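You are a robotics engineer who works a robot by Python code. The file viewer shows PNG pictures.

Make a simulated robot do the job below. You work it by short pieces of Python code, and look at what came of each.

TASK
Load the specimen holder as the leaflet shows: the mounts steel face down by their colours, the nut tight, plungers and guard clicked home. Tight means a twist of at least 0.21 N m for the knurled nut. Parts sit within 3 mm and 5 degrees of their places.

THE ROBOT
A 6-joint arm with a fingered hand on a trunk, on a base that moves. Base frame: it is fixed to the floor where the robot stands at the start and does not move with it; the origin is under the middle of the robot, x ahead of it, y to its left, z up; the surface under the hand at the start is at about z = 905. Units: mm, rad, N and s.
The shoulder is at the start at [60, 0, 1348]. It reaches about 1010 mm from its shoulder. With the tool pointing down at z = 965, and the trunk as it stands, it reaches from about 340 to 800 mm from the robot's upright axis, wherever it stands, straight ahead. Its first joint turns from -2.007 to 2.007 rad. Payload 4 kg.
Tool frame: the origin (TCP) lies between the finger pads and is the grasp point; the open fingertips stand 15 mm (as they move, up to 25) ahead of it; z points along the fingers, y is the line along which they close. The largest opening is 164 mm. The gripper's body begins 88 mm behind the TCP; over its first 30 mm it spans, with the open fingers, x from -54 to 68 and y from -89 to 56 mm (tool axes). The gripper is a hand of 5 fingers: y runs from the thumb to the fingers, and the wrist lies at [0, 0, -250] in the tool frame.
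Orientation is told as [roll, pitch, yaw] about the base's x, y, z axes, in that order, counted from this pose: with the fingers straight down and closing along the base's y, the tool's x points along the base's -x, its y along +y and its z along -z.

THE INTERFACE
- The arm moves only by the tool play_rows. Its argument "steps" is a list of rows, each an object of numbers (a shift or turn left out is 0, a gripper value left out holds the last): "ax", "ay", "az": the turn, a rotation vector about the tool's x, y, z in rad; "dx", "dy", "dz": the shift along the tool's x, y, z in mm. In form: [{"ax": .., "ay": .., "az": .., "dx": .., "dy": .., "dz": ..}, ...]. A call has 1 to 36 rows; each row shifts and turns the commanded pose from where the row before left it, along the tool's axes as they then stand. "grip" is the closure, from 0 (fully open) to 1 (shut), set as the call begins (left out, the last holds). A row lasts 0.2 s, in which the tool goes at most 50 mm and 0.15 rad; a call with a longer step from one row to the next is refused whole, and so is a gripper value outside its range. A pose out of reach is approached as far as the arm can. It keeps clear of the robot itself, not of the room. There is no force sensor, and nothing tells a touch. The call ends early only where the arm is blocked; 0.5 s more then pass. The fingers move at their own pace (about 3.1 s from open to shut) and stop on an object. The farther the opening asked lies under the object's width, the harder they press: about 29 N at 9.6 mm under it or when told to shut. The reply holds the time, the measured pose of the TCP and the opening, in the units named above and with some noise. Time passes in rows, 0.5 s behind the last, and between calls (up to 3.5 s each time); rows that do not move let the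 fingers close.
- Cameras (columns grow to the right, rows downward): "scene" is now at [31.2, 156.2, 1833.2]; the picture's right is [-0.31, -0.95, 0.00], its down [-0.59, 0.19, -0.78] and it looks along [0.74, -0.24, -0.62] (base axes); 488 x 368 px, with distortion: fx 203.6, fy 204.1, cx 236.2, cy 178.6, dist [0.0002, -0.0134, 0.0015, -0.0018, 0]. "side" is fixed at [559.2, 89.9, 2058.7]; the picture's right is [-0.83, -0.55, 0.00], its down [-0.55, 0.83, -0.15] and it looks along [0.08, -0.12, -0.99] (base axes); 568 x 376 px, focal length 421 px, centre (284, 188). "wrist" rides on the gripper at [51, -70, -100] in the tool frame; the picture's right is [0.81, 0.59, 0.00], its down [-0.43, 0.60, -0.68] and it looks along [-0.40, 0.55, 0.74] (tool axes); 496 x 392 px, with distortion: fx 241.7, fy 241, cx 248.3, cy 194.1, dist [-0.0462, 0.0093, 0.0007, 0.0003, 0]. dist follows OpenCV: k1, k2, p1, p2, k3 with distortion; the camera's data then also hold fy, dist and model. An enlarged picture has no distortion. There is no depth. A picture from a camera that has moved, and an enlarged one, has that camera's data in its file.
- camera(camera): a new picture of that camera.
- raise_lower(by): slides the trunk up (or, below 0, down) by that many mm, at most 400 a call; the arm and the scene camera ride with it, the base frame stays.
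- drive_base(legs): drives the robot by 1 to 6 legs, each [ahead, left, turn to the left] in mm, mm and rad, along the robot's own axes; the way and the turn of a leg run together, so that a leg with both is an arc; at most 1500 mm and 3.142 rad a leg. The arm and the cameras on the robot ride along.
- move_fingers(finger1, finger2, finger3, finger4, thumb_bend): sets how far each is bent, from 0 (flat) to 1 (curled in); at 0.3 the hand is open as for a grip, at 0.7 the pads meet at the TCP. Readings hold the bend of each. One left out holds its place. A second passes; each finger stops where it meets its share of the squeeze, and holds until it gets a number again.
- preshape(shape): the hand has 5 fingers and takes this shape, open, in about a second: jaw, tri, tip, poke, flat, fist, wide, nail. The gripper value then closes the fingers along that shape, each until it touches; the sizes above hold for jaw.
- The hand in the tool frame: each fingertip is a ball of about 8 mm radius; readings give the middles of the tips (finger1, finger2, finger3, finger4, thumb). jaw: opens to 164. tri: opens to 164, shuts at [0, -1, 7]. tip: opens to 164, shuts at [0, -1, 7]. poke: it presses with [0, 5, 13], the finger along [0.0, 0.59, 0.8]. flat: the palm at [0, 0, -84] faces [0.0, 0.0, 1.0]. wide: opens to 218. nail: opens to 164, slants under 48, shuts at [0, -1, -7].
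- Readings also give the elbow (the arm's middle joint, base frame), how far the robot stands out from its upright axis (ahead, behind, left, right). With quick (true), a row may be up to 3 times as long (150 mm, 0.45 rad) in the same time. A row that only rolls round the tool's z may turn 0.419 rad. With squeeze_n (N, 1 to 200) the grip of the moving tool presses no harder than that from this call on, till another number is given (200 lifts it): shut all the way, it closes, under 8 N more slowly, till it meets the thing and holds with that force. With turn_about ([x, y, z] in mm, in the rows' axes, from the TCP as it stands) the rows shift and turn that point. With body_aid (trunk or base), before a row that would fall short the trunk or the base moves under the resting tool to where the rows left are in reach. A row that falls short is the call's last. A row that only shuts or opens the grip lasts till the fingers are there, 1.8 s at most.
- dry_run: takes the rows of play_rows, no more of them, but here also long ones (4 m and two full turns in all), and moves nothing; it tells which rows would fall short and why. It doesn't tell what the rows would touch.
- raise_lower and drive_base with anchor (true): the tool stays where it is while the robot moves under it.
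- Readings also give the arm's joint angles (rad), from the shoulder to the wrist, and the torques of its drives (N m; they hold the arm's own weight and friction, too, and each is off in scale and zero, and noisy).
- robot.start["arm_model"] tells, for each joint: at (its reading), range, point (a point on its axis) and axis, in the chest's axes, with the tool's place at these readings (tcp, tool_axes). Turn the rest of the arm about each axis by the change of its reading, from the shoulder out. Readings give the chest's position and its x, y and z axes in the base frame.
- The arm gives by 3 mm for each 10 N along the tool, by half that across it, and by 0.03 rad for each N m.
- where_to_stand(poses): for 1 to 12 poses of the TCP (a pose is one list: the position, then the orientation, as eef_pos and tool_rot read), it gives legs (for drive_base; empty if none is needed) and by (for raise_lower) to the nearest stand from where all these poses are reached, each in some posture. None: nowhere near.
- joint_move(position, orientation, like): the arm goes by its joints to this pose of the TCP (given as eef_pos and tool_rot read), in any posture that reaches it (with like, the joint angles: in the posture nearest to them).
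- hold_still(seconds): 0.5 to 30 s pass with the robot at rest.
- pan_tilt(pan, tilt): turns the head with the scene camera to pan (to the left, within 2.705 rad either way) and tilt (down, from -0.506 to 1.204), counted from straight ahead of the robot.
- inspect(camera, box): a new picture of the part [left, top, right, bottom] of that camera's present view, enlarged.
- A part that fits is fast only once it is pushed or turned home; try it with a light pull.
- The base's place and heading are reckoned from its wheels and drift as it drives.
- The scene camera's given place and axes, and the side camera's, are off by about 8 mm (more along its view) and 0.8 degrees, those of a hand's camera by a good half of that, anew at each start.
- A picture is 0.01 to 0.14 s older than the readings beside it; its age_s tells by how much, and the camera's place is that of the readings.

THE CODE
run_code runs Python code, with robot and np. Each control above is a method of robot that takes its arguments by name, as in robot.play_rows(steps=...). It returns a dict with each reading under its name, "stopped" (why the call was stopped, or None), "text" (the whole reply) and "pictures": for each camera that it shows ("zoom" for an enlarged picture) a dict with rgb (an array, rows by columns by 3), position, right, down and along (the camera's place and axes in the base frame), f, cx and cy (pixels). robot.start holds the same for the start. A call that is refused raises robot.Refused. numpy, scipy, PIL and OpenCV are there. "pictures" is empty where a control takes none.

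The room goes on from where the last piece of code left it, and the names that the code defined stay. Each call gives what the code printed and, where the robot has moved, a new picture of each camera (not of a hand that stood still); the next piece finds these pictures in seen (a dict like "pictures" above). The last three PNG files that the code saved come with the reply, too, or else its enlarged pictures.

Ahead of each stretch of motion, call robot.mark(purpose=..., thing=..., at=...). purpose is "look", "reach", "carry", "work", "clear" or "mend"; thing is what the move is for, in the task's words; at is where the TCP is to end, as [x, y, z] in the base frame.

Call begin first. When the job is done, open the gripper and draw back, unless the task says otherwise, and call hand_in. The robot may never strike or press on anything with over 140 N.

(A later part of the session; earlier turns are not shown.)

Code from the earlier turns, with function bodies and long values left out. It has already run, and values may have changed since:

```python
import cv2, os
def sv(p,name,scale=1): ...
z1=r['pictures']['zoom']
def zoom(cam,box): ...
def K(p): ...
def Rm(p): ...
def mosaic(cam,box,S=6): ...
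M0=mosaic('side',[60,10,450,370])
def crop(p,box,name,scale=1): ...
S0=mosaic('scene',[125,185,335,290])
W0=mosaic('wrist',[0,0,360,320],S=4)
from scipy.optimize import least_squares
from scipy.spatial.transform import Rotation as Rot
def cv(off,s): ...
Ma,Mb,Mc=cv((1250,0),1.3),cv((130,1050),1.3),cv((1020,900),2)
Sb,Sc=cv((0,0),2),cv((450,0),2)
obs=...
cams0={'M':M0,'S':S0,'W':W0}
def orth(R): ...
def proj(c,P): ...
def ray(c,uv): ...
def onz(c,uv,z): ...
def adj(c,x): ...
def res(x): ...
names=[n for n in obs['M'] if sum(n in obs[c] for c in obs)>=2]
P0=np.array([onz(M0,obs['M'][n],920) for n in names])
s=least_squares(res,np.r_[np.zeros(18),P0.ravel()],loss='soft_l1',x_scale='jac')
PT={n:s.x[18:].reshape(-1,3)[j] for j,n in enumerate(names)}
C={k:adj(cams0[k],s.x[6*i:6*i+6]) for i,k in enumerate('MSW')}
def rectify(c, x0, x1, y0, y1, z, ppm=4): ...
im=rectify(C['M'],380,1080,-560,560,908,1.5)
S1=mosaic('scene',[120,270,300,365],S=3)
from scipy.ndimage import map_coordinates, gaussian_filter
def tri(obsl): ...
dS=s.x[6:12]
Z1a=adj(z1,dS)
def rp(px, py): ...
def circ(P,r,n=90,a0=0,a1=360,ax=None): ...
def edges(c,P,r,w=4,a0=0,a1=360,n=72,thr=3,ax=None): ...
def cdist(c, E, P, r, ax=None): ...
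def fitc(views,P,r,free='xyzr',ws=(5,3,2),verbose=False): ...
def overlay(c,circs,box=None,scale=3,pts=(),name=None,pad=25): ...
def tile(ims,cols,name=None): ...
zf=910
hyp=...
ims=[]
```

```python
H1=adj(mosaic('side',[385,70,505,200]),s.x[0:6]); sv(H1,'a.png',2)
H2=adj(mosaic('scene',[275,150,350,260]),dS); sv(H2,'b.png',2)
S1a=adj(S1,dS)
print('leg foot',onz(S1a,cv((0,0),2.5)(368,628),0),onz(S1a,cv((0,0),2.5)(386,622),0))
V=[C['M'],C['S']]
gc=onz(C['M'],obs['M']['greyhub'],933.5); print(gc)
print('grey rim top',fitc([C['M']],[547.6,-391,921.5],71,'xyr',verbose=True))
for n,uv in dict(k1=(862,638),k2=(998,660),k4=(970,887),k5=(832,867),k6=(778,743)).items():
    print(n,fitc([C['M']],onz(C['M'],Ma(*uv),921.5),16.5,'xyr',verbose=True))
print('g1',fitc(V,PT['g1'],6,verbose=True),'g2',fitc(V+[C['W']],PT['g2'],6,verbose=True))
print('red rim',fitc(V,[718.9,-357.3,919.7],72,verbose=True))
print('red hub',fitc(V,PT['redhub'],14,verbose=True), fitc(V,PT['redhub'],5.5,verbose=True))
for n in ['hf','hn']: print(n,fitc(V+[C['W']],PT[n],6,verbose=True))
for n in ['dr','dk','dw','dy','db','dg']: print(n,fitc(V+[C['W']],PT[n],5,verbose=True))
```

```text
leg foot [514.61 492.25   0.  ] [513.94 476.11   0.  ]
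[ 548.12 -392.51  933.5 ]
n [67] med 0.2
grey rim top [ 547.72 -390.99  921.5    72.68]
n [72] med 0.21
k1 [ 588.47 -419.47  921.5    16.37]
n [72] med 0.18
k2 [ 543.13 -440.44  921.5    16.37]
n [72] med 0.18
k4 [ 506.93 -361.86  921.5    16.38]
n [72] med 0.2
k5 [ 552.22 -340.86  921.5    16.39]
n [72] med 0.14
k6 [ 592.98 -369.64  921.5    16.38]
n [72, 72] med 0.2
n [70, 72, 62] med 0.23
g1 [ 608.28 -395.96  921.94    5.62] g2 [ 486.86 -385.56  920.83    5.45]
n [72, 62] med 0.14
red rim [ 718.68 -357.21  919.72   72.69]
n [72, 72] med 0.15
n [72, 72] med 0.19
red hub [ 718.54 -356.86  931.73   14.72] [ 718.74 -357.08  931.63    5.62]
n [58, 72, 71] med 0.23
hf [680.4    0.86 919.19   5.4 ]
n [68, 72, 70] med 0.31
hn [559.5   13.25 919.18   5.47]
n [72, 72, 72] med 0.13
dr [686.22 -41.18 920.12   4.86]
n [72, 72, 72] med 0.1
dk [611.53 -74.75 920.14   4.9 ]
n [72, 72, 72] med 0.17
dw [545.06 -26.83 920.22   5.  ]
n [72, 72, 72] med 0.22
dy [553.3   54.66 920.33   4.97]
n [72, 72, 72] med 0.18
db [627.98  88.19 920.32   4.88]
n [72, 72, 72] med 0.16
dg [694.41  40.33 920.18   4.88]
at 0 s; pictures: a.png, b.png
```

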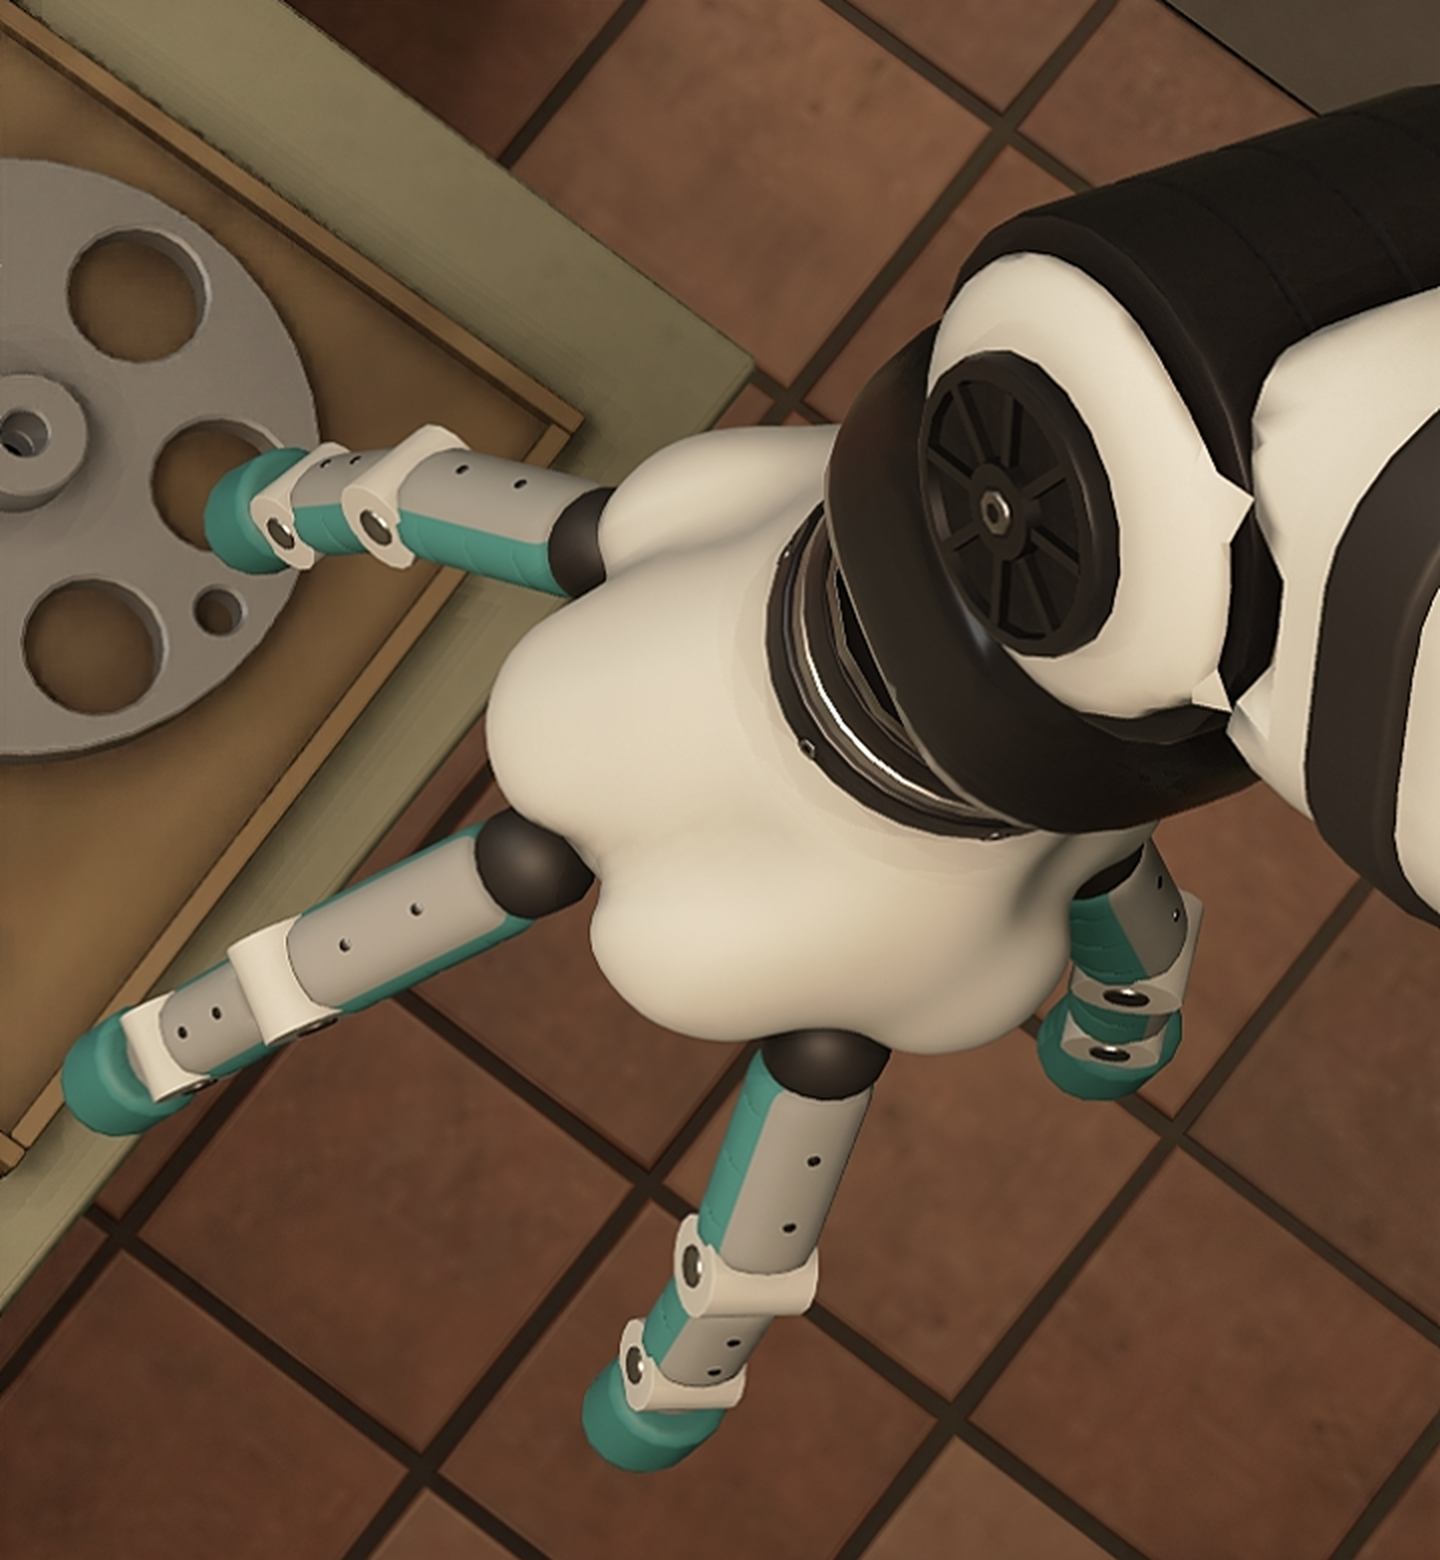

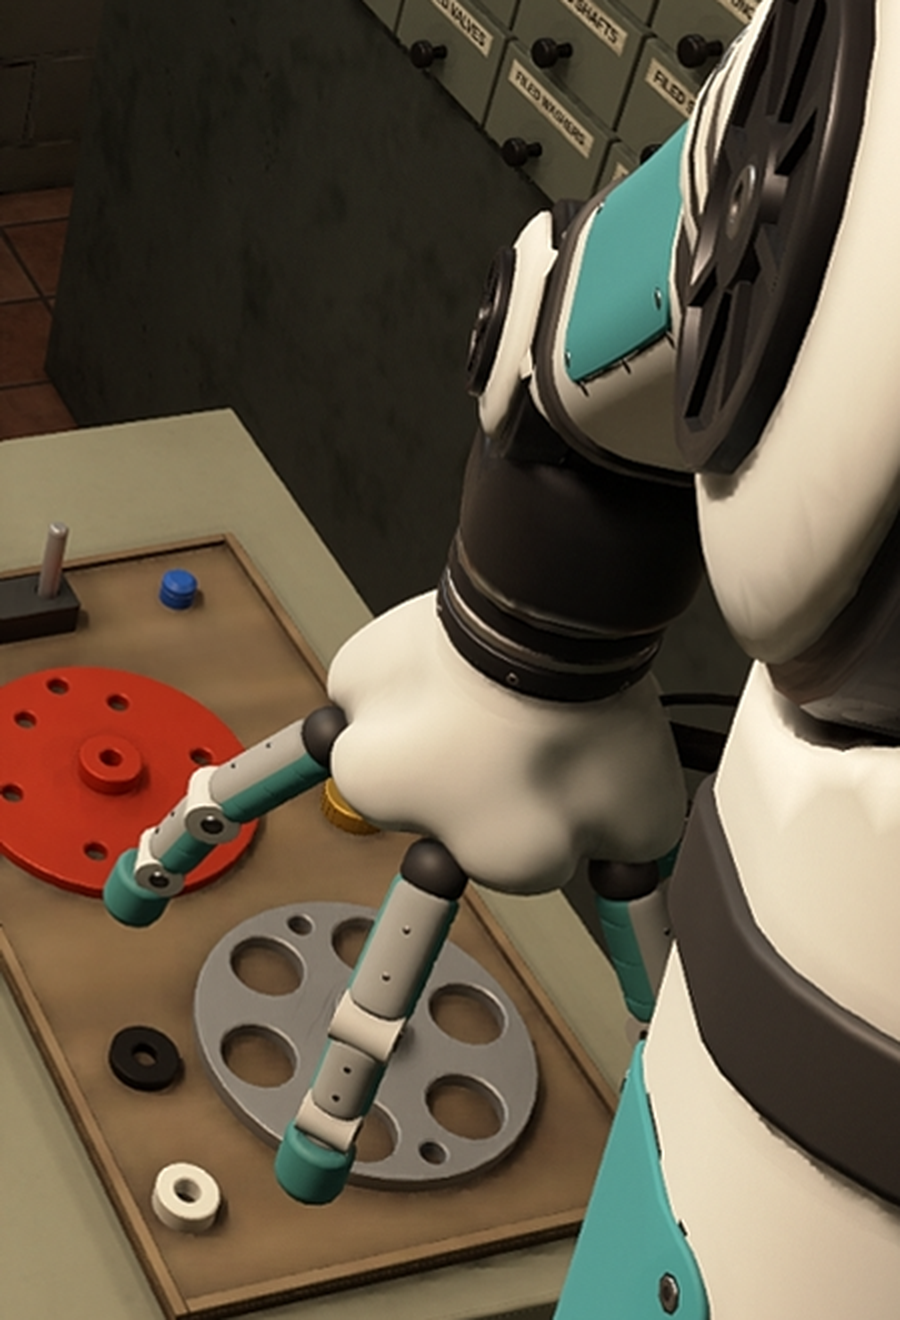

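```python
R0=np.diag([-1.,1,-1]); tcp0=np.array([414.4,-273.5,1183.8])
h=cv((0,0),2)
def tl(P): 
    q=R0.T@(P-tcp0); return q, np.hypot(q[0],q[1]).round(1)
for nm,a,b in [('f3 knuckle',(530,865),(327,735)),('f2 knuckle',(827,1050),(435,868)),('f3 mid screw',(315,1022),(211,823)),('f3 dist screw',(195,1088),(158,878)),('f2 hole1',(814,1161),(406,930)),('f2 hole2',(789,1227),(386,977)),('f2 hole3',(734,1343),(347,1070)),('f2 hole4',(713,1372),(335,1097)),('wrist hub',(996,513),(484,325)),('collar screw',(995,835),(513,679))]:
    P=tri([(H1,h(*a)),(H2,h(*b))]); print(nm,tl(P),proj(H1,P)-h(*a))
tips=np.array([[85.6,-27.8,7],[52.9,72.8,7],[-52.9,72.8,7],[-85.6,-27.8,7],[0,-90,7]])
cs=[]
for t in tips:
    for dz in (-8,8): cs.append(np.r_[tcp0+R0@(t+[0,0,dz]),10])
cs+= [np.r_[tcp0+R0@[0,0,-100],56],np.r_[tcp0+R0@[0,0,-200],45]]
overlay(H1,cs,box=[0,0,720,780],scale=2,name='a.png'); overlay(H2,cs,box=[0,0,450,660],scale=2,name='b.png')
overlay(C['W'],cs[:10],box=[0,0,1440,1280],scale=1,name='c.png')
for nm,p in dict(dow2=[832.8,-381,975],mw=[943.7,209.4,930],p3=[924,357,950],nut=[666.6,-464.6,928],cap=[824.4,-456.8,928]).items():
    print(nm,robot.where_to_stand(poses=[p+[0,0,-1.0]]))
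```

```text
f3 knuckle (array([-32.15,  45.26, -88.23]), np.float64(55.5)) [ 1.42 -1.15]
f2 knuckle (array([ 22.73,  44.82, -88.87]), np.float64(50.3)) [ 2.84 -2.15]
f3 mid screw (array([-42.11,  71.12, -45.96]), np.float64(82.7)) [ 1.09 -0.92]
f3 dist screw (array([-49.24,  80.83, -14.34]), np.float64(94.6)) [ 2.02 -1.75]
f2 hole1 (array([ 32.47,  57.55, -77.7 ]), np.float64(66.1)) [ 1.7  -1.29]
f2 hole2 (array([ 37.47,  64.3 , -65.11]), np.float64(74.4)) [ 1.72 -1.32]
f2 hole3 (array([ 46.13,  76.06, -37.4 ]), np.float64(89.0)) [ 1.55 -1.22]
f2 hole4 (array([ 47.89,  78.97, -27.9 ]), np.float64(92.4)) [ 1.56 -1.23]
wrist hub (array([ -29.03,   36.86, -246.63]), np.float64(46.9)) [ 3.9  -2.84]
collar screw (array([  13.08,   29.89, -152.47]), np.float64(32.6)) [ 2.3  -1.67]
dow2 {'stopped': None, 'text': 'legs: [[75.0, -300.0, 0.0]]\nby: -100.0', 'legs': [[75.0, -300.0, 0.0]], 'by': -100.0, 'pictures': {}}
mw {'stopped': None, 'text': 'legs: [[825.0, 825.0, 0.0], [0.0, 0.0, -0.262]]\nby: -100.0', 'legs': [[825.0, 825.0, 0.0], [0.0, 0.0, -0.262]], 'by': -100.0, 'pictures': {}}
p3 {'stopped': None, 'text': 'legs: [[525.0, 825.0, 0.0]]\nby: 0.0', 'legs': [[525.0, 825.0, 0.0]], 'by': 0.0, 'pictures': {}}
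nut {'stopped': None, 'text': 'legs: [[75.0, -225.0, 0.0]]\nby: 0.0', 'legs': [[75.0, -225.0, 0.0]], 'by': 0.0, 'pictures': {}}
cap {'stopped': None, 'text': 'legs: [[75.0, -375.0, 0.0]]\nby: -100.0', 'legs': [[75.0, -375.0, 0.0]], 'by': -100.0, 'pictures': {}}
at 0 s; pictures: scene, wrist, side, a.png, b.png, c.png
```

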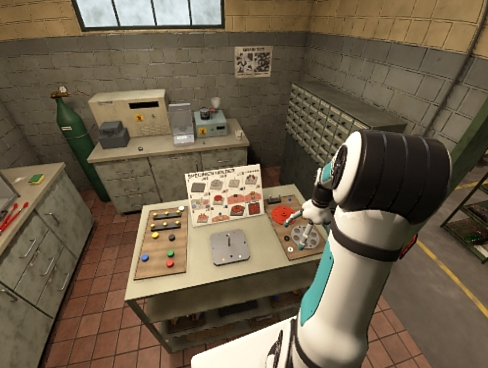

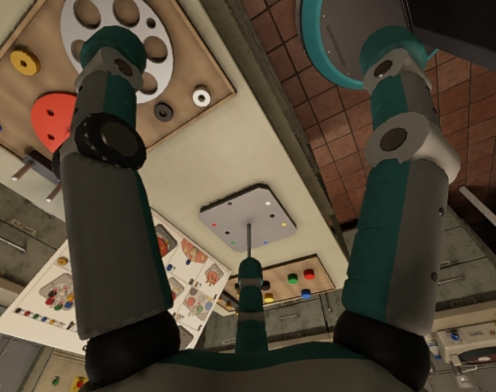

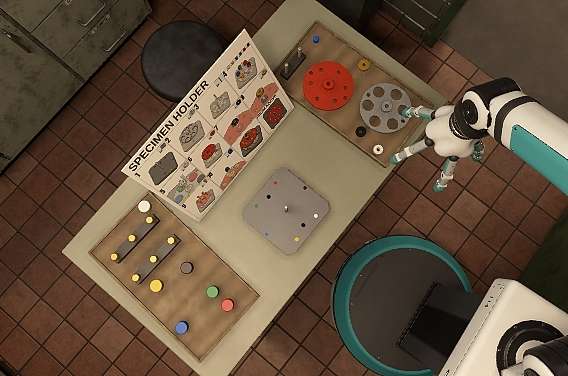

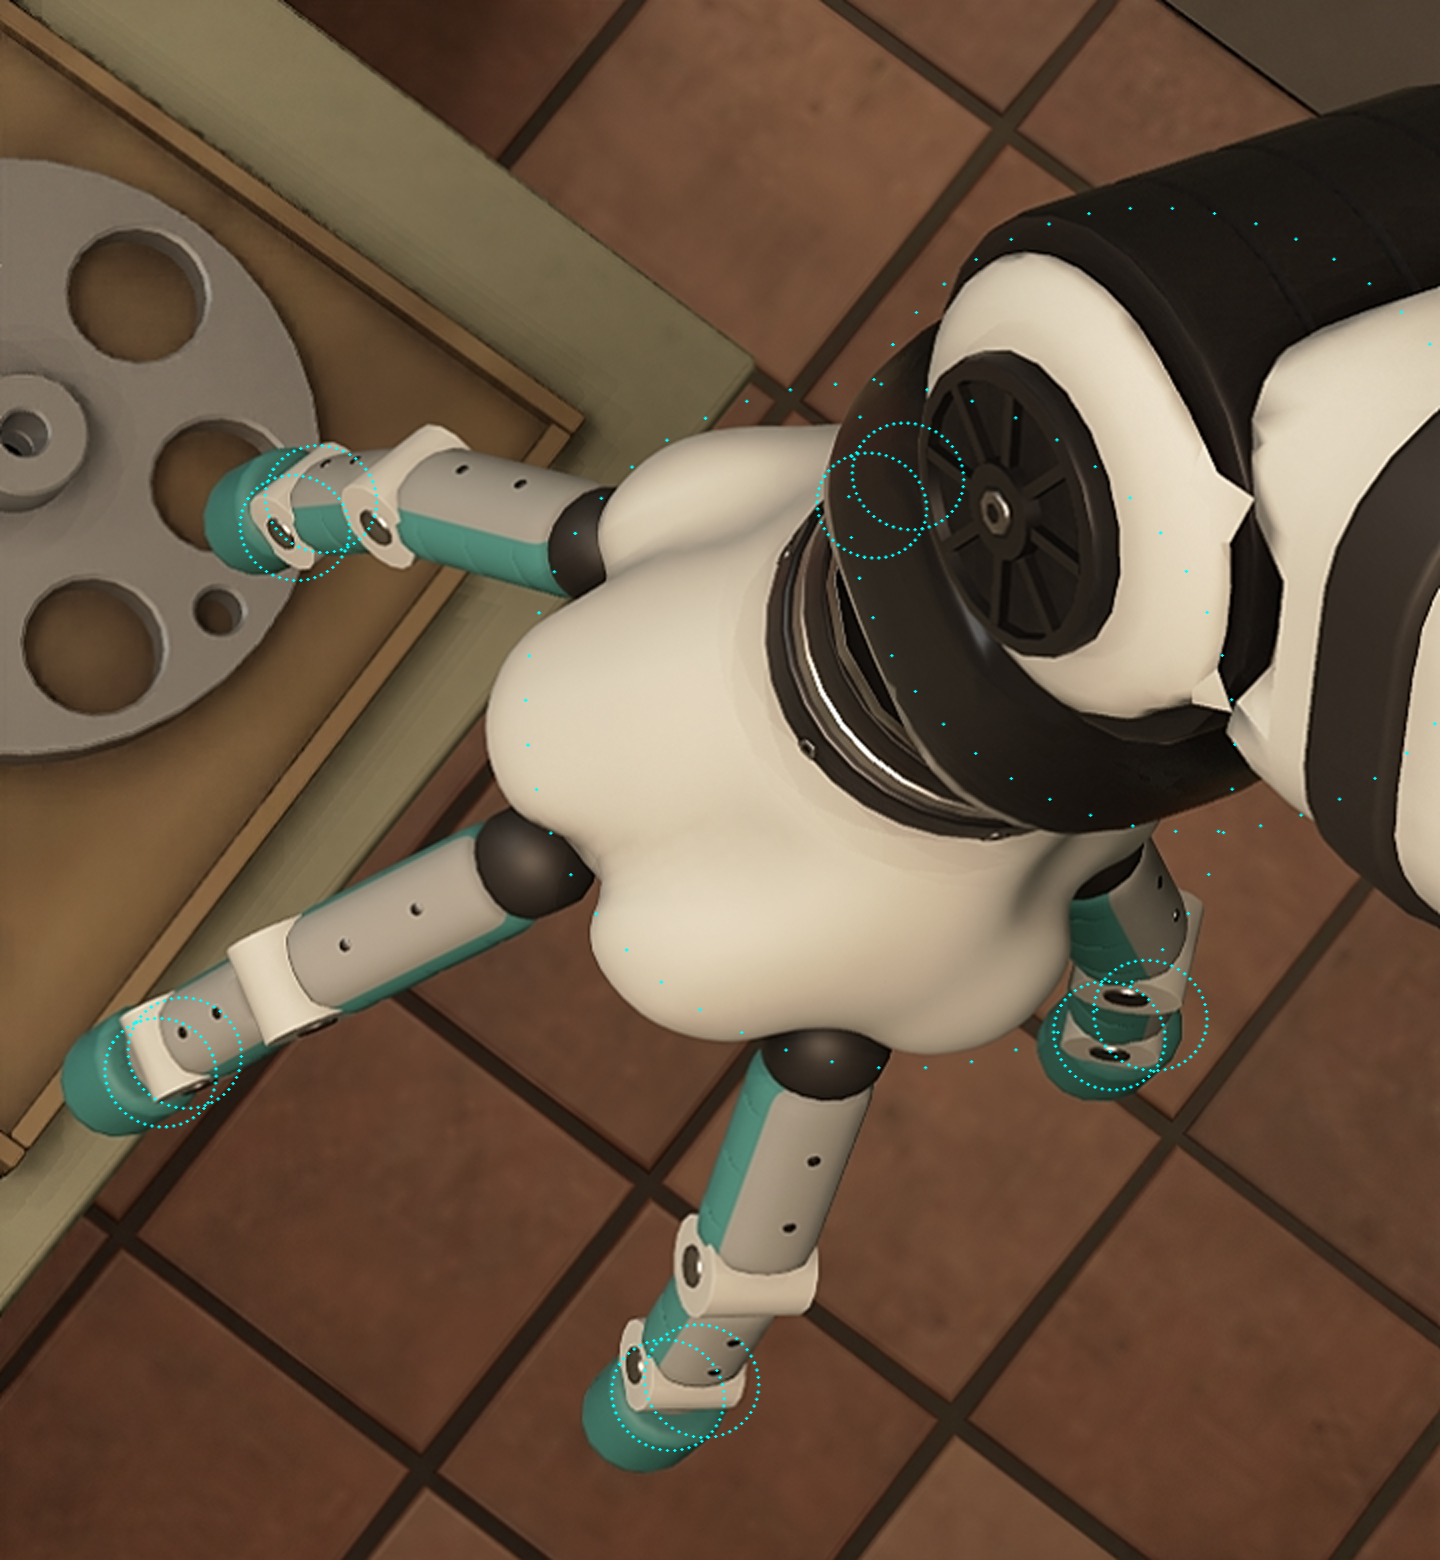

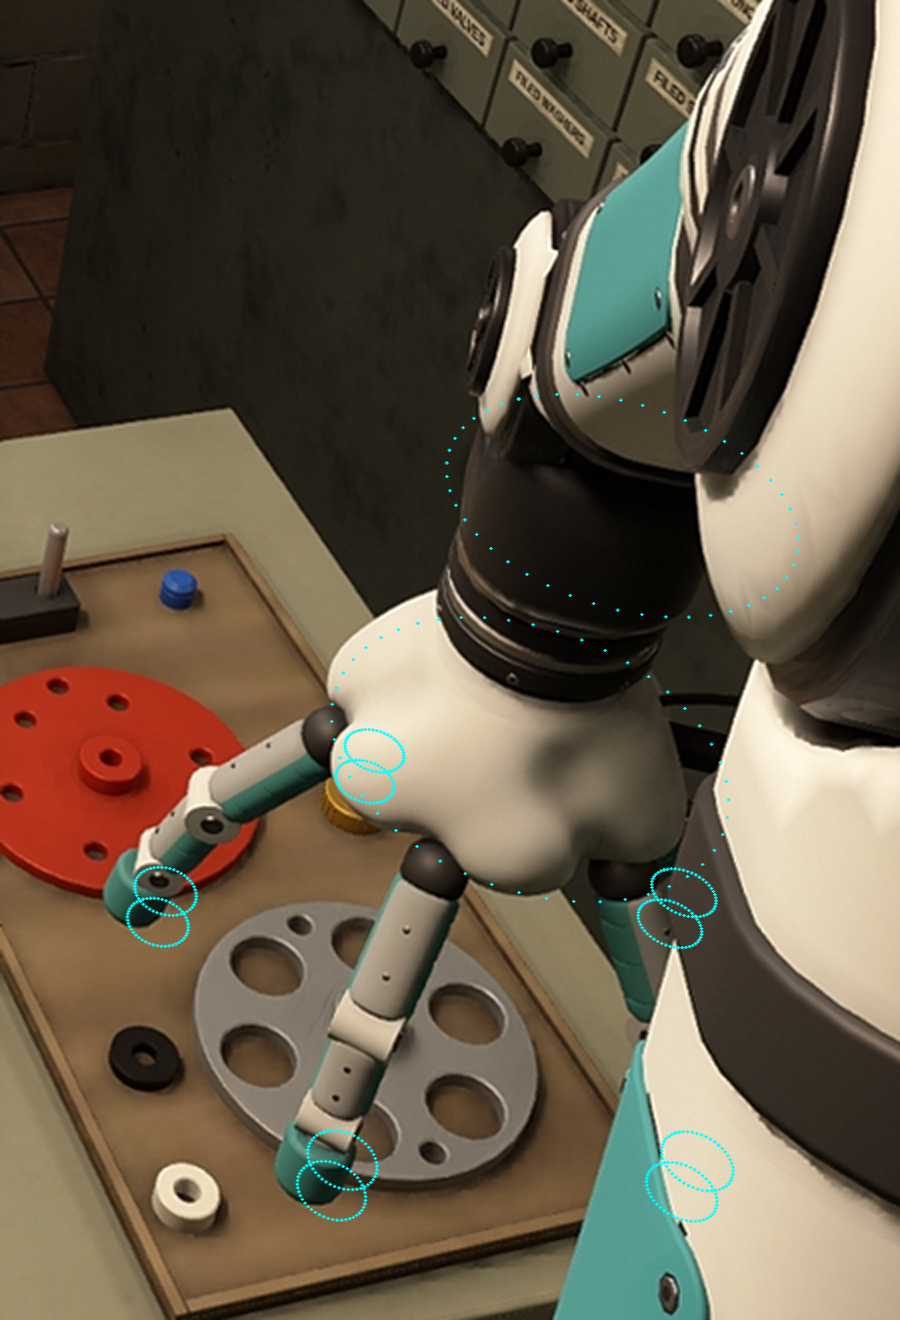

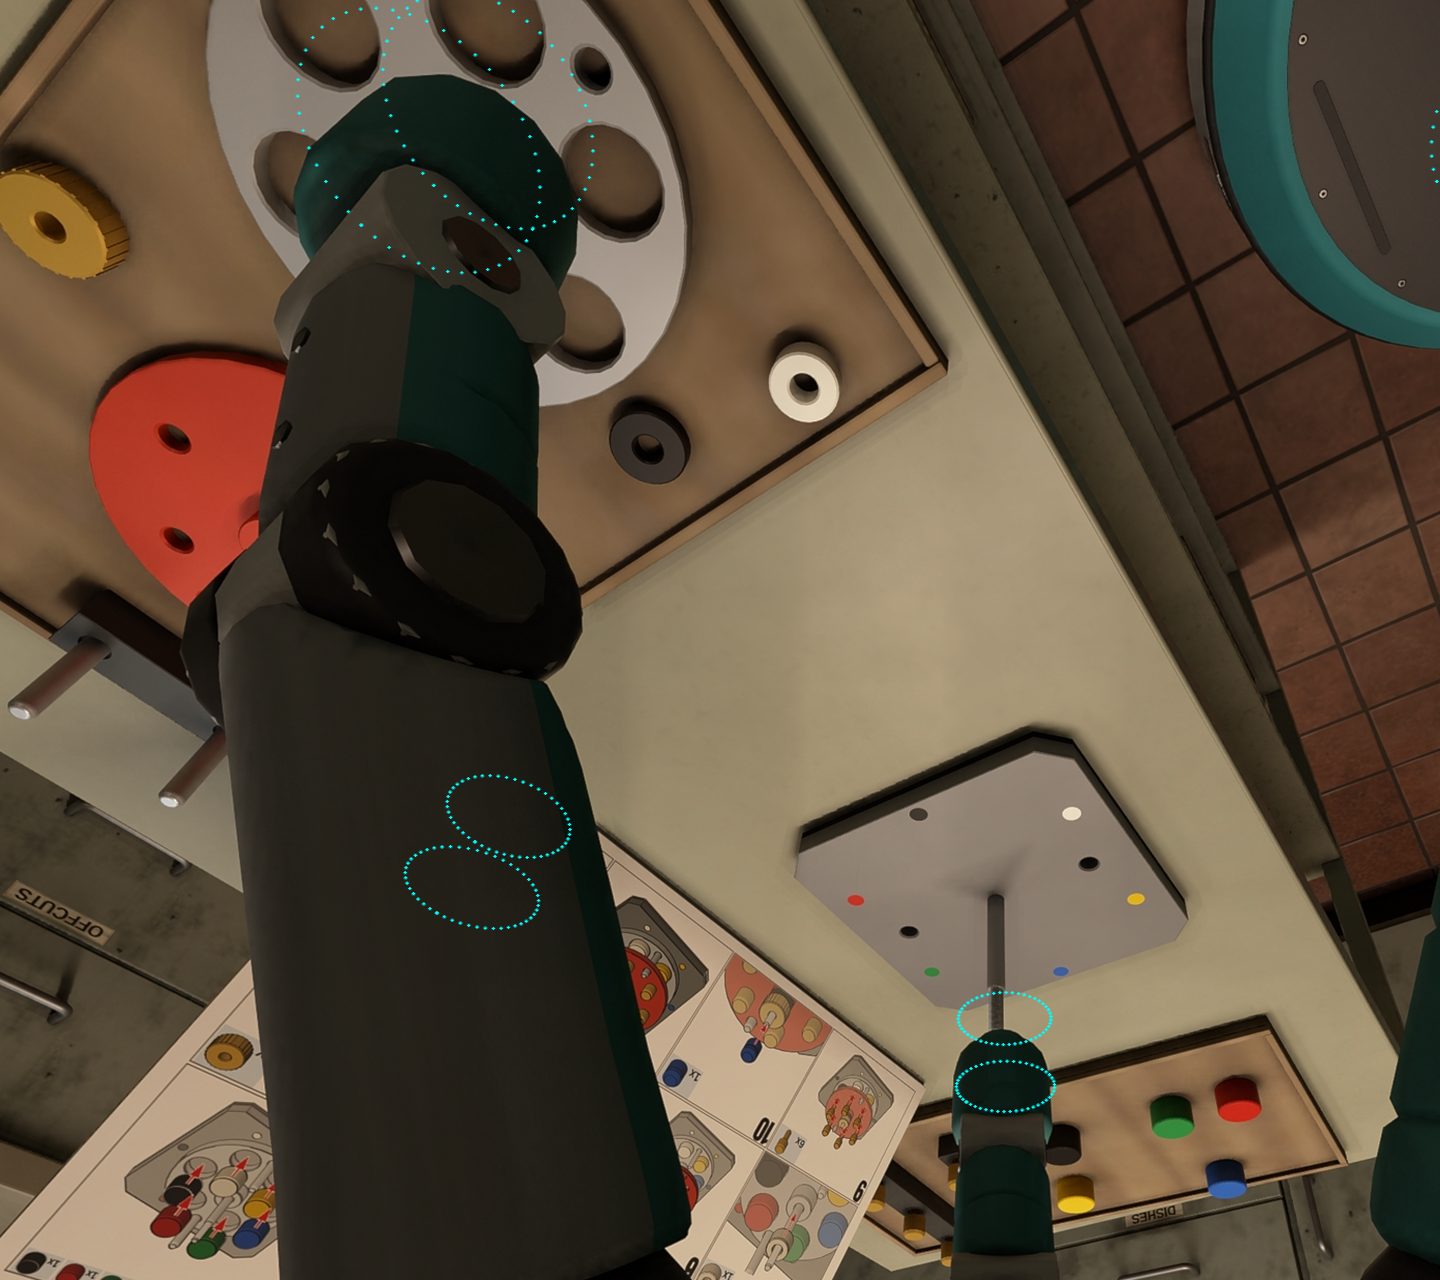

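```python
from scipy.spatial.transform import Slerp
from scipy.interpolate import CubicSpline
def RY(yaw,roll=0,pitch=0): return Rot.from_euler('xyz',[roll,pitch,yaw]).as_matrix()@R0
def RT(yaw,lean):  # lean: where the wrist is displaced, as (x,y) in rad
    return Rot.from_rotvec([-lean[1],lean[0],0]).as_matrix()@RY(yaw)
def rpy(R): return Rot.from_matrix(R@R0.T).as_euler('xyz')
CMD=dict(p=np.array([415.9,-275.0,1184.5]),R=RY(-0.002))
LOG=[]
def mkrows(poses,p,R):
    rows=[]
    for q,Q in poses:
        d=R.T@(np.asarray(q)-p); a=Rot.from_matrix(R.T@Q).as_rotvec()
        rows.append(dict(dx=float(d[0]),dy=float(d[1]),dz=float(d[2]),ax=float(a[0]),ay=float(a[1]),az=float(a[2])))
        p,R=np.asarray(q,float),Q
    return rows
def path(way,R1=None,v=42,w=0.13,blend=30,rot=(0,1),acc=14,vend=None,v0=None):
    """polyline from CMD through way, corners rounded; turn spread over the part rot of the way"""
    P=[CMD['p']]+[np.asarray(q,float) for q in way]; R0_=CMD['R']; R1=R0_ if R1 is None else R1
    pts=[P[0]]
    for i in range(1,len(P)-1):
        a,b=P[i-1]-P[i],P[i+1]-P[i]; la,lb=np.linalg.norm(a),np.linalg.norm(b)
        A=P[i]+a/la*min(blend,la*(0.5 if i>1 else 0.7)); B=P[i]+b/lb*min(blend,lb*(0.5 if i<len(P)-2 else 0.7))
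        for t in np.linspace(0,1,12): pts.append((1-t)**2*A+2*t*(1-t)*P[i]+t*t*B)
    pts.append(P[-1]); pts=np.array(pts)
    sl=np.r_[0,np.cumsum(np.linalg.norm(np.diff(pts,axis=0),axis=1)+1e-9)]; L=sl[-1]
    rv=R1 if isinstance(R1,tuple) else None
    a=Rot.from_matrix(R0_.T@R1).as_rotvec() if rv is None else None
    if rv is not None:  # (R1, yaw change) for turns over pi
        R1,dy=rv; a=Rot.from_matrix((R0_@Rot.from_rotvec([0,0,-dy]).as_matrix()).T@R1).as_rotvec()
    else: dy=0
    u=np.linspace(0,1,601); X=np.stack([np.interp(u*L,sl,pts[:,k]) for k in range(3)],-1)
    g=np.clip((u-rot[0])/(rot[1]-rot[0]),0,1); g=0.5*g+0.5*g*g*(3-2*g)
    ang=np.hypot(np.linalg.norm(a),dy) if dy==0 else np.linalg.norm(a)+abs(dy)
    ds=np.maximum(np.diff(u)*L/v,np.diff(g)*ang/w); m=np.r_[0,np.cumsum(ds)]; T=m[-1]   # in rows at full speed
    k=acc/v; mm=(m[1:]+m[:-1])/2
    e0=(v0 or 3)/v; e1=(vend or 2)/v
    sp=np.minimum(1,np.minimum(np.sqrt(e0**2+2*k*mm),np.sqrt(e1**2+2*k*(T-mm))))
    t=np.r_[0,np.cumsum(ds/sp)]; n=max(1,int(np.ceil(t[-1]))); out=[]
    for ti in np.linspace(0,t[-1],n+1)[1:]:
        ui=np.interp(ti,t,u); gi=np.interp(ui,u,g)
        out.append((np.array([np.interp(ui,u,X[:,k]) for k in range(3)]),R0_@Rot.from_rotvec([0,0,-dy*gi]).as_matrix()@Rot.from_rotvec(a*gi).as_matrix()))
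    return out
def note(r):
    global last
    last=r; LOG.append({k:v for k,v in r.items() if k!='pictures'})
def brief(r):
    print('t',r.get('time_s'),'stopped',r.get('stopped'),'pos',r['eef_pos'],'cmd',CMD['p'].round(1),'rot',r['tool_rot'],'cmdrot',np.round(rpy(CMD['R']),3).tolist(),'w',r['grip_width'],'q',r['joint angles'],'tq',r['joint torques'])
def play(poses,show=True,**kw):
    rows=mkrows(poses,CMD['p'],CMD['R'])
    r=robot.play_rows(steps=rows,**kw); CMD['p'],CMD['R']=np.array(poses[-1][0],float),poses[-1][1]; note(r)
    if show: brief(r)
    return r
def hold(n=1): return [(CMD['p'].copy(),CMD['R'].copy())]*n
def dry(poses): return robot.dry_run(steps=mkrows(poses,CMD['p'],CMD['R']))['text']
ps=path([[546,-394,1070],[546,-394,1000]],RY(0),blend=60)
print(len(ps),dry(ps))
robot.mark(purpose='reach',thing='holder disc',at=[546,-394,945])
r=play(ps,grip=0.68)
print(r['text']); print({k:v for k,v in r['pictures'].get('wrist',{}).items() if k!='rgb'}, r['pictures'].keys())
```

```text
10 every row is in reach
fingertips at the last pose, as now bent (base frame): [[460.0, -421.0, 993.0], [492.0, -320.0, 993.0], [598.0, -320.0, 993.0], [630.0, -421.0, 993.0], [545.0, -483.0, 993.0]]
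t 3.1 stopped None pos [547.2, -393.3, 999.6] cmd [ 546. -394. 1000.] rot [0.001, 0.004, -0.001] cmdrot [0.0, 0.0, -0.0] w 52.6 q [0.682, 0.976, 0.0, 1.396, 0.0, 0.771, -2.251] tq [-0.8, -26.64, 0.76, -6.47, -0.12, -0.08, 0.11]
time_s: 3.1
eef_pos: [547.2, -393.3, 999.6]
tool_rot: [0.001, 0.004, -0.001]
grip_width: 52.6
shape: jaw
bend: [0.58, 0.58, 0.58, 0.58, 0.57]
fingertips: [[32.1, -9.6, 6.4], [20.2, 26.2, 6.1], [-20.4, 27.0, 6.4], [-32.0, -10.5, 6.7], [0.2, -33.3, 6.4]]
joint angles: [0.682, 0.976, 0.0, 1.396, 0.0, 0.771, -2.251]
joint torques: [-0.8, -26.64, 0.76, -6.47, -0.12, -0.08, 0.11]
elbow: [305.3, -197.5, 1513.5]
joints allow a turn about the tool's z of: [5.236, -0.698]
trunk travel left (down, up): [-876.0, 114.0]
robot x, y, heading: [1.0, -1.6, -0.004]
stands out: [619.0, 308.0, 308.0, 490.0]
chest position: [2.2, -0.6, 1348.4]
chest axes: [[1.0, 0.0, -0.0016], [0.0, 1.0, 0.0007], [0.0016, -0.0007, 1.0]]
head pan, tilt: [-0.314, 0.67]
{} dict_keys([])
at 3 s; pictures: scene, wrist, side
```

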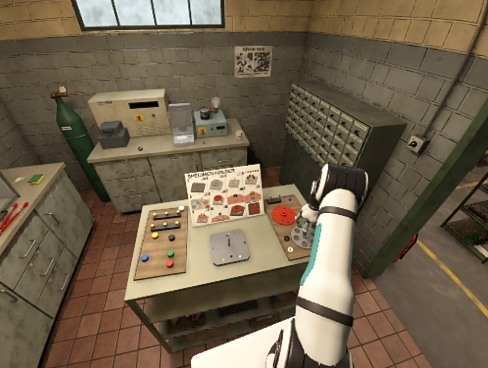

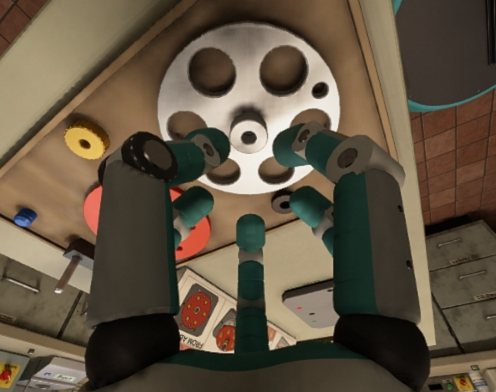

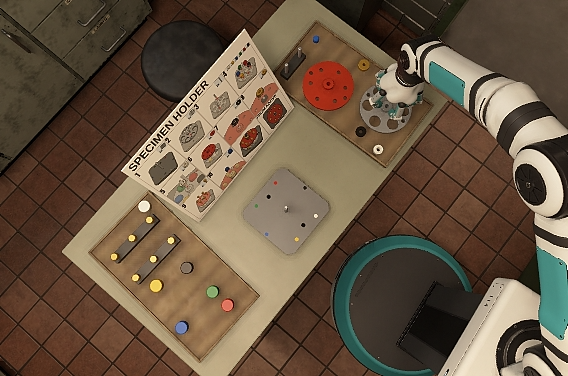

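```python
def info(c): return {k:(np.round(v,4).tolist() if isinstance(v,np.ndarray) else v) for k,v in c.items() if k not in('rgb','_f')}
W1=mosaic('wrist',[0,0,496,340],S=3); print(info(W1)); print(info(seen['scene']))
sv(W1,'a.png')
H3=mosaic('side',[345,40,439,140]); sv(H3,'b.png',2)
H4=mosaic('scene',[270,195,351,256]); sv(H4,'c.png',3)
```

```text
{'position': [493.5, -464.3, 1100.4], 'right': [-0.8084, 0.5886, 0.0035], 'down': [0.4351, 0.5935, 0.677], 'along': [0.3965, 0.5488, -0.7359], 'f': 725.0999999999999, 'cx': 744.9000000000001, 'cy': 582.3}
{'position': [32.5, 155.0, 1833.3], 'right': [-0.3094, -0.9509, -0.0002], 'down': [-0.592, 0.1928, -0.7825], 'along': [0.7441, -0.242, -0.6226], 'f': 203.6, 'cx': 236.2, 'cy': 178.6, 'fy': 204.1, 'dist': [0.0002, -0.0134, 0.0015, -0.0018, 0.0], 'model': 'radial', 'age_s': 0.106}
at 3 s; pictures: a.png, b.png, c.png
```

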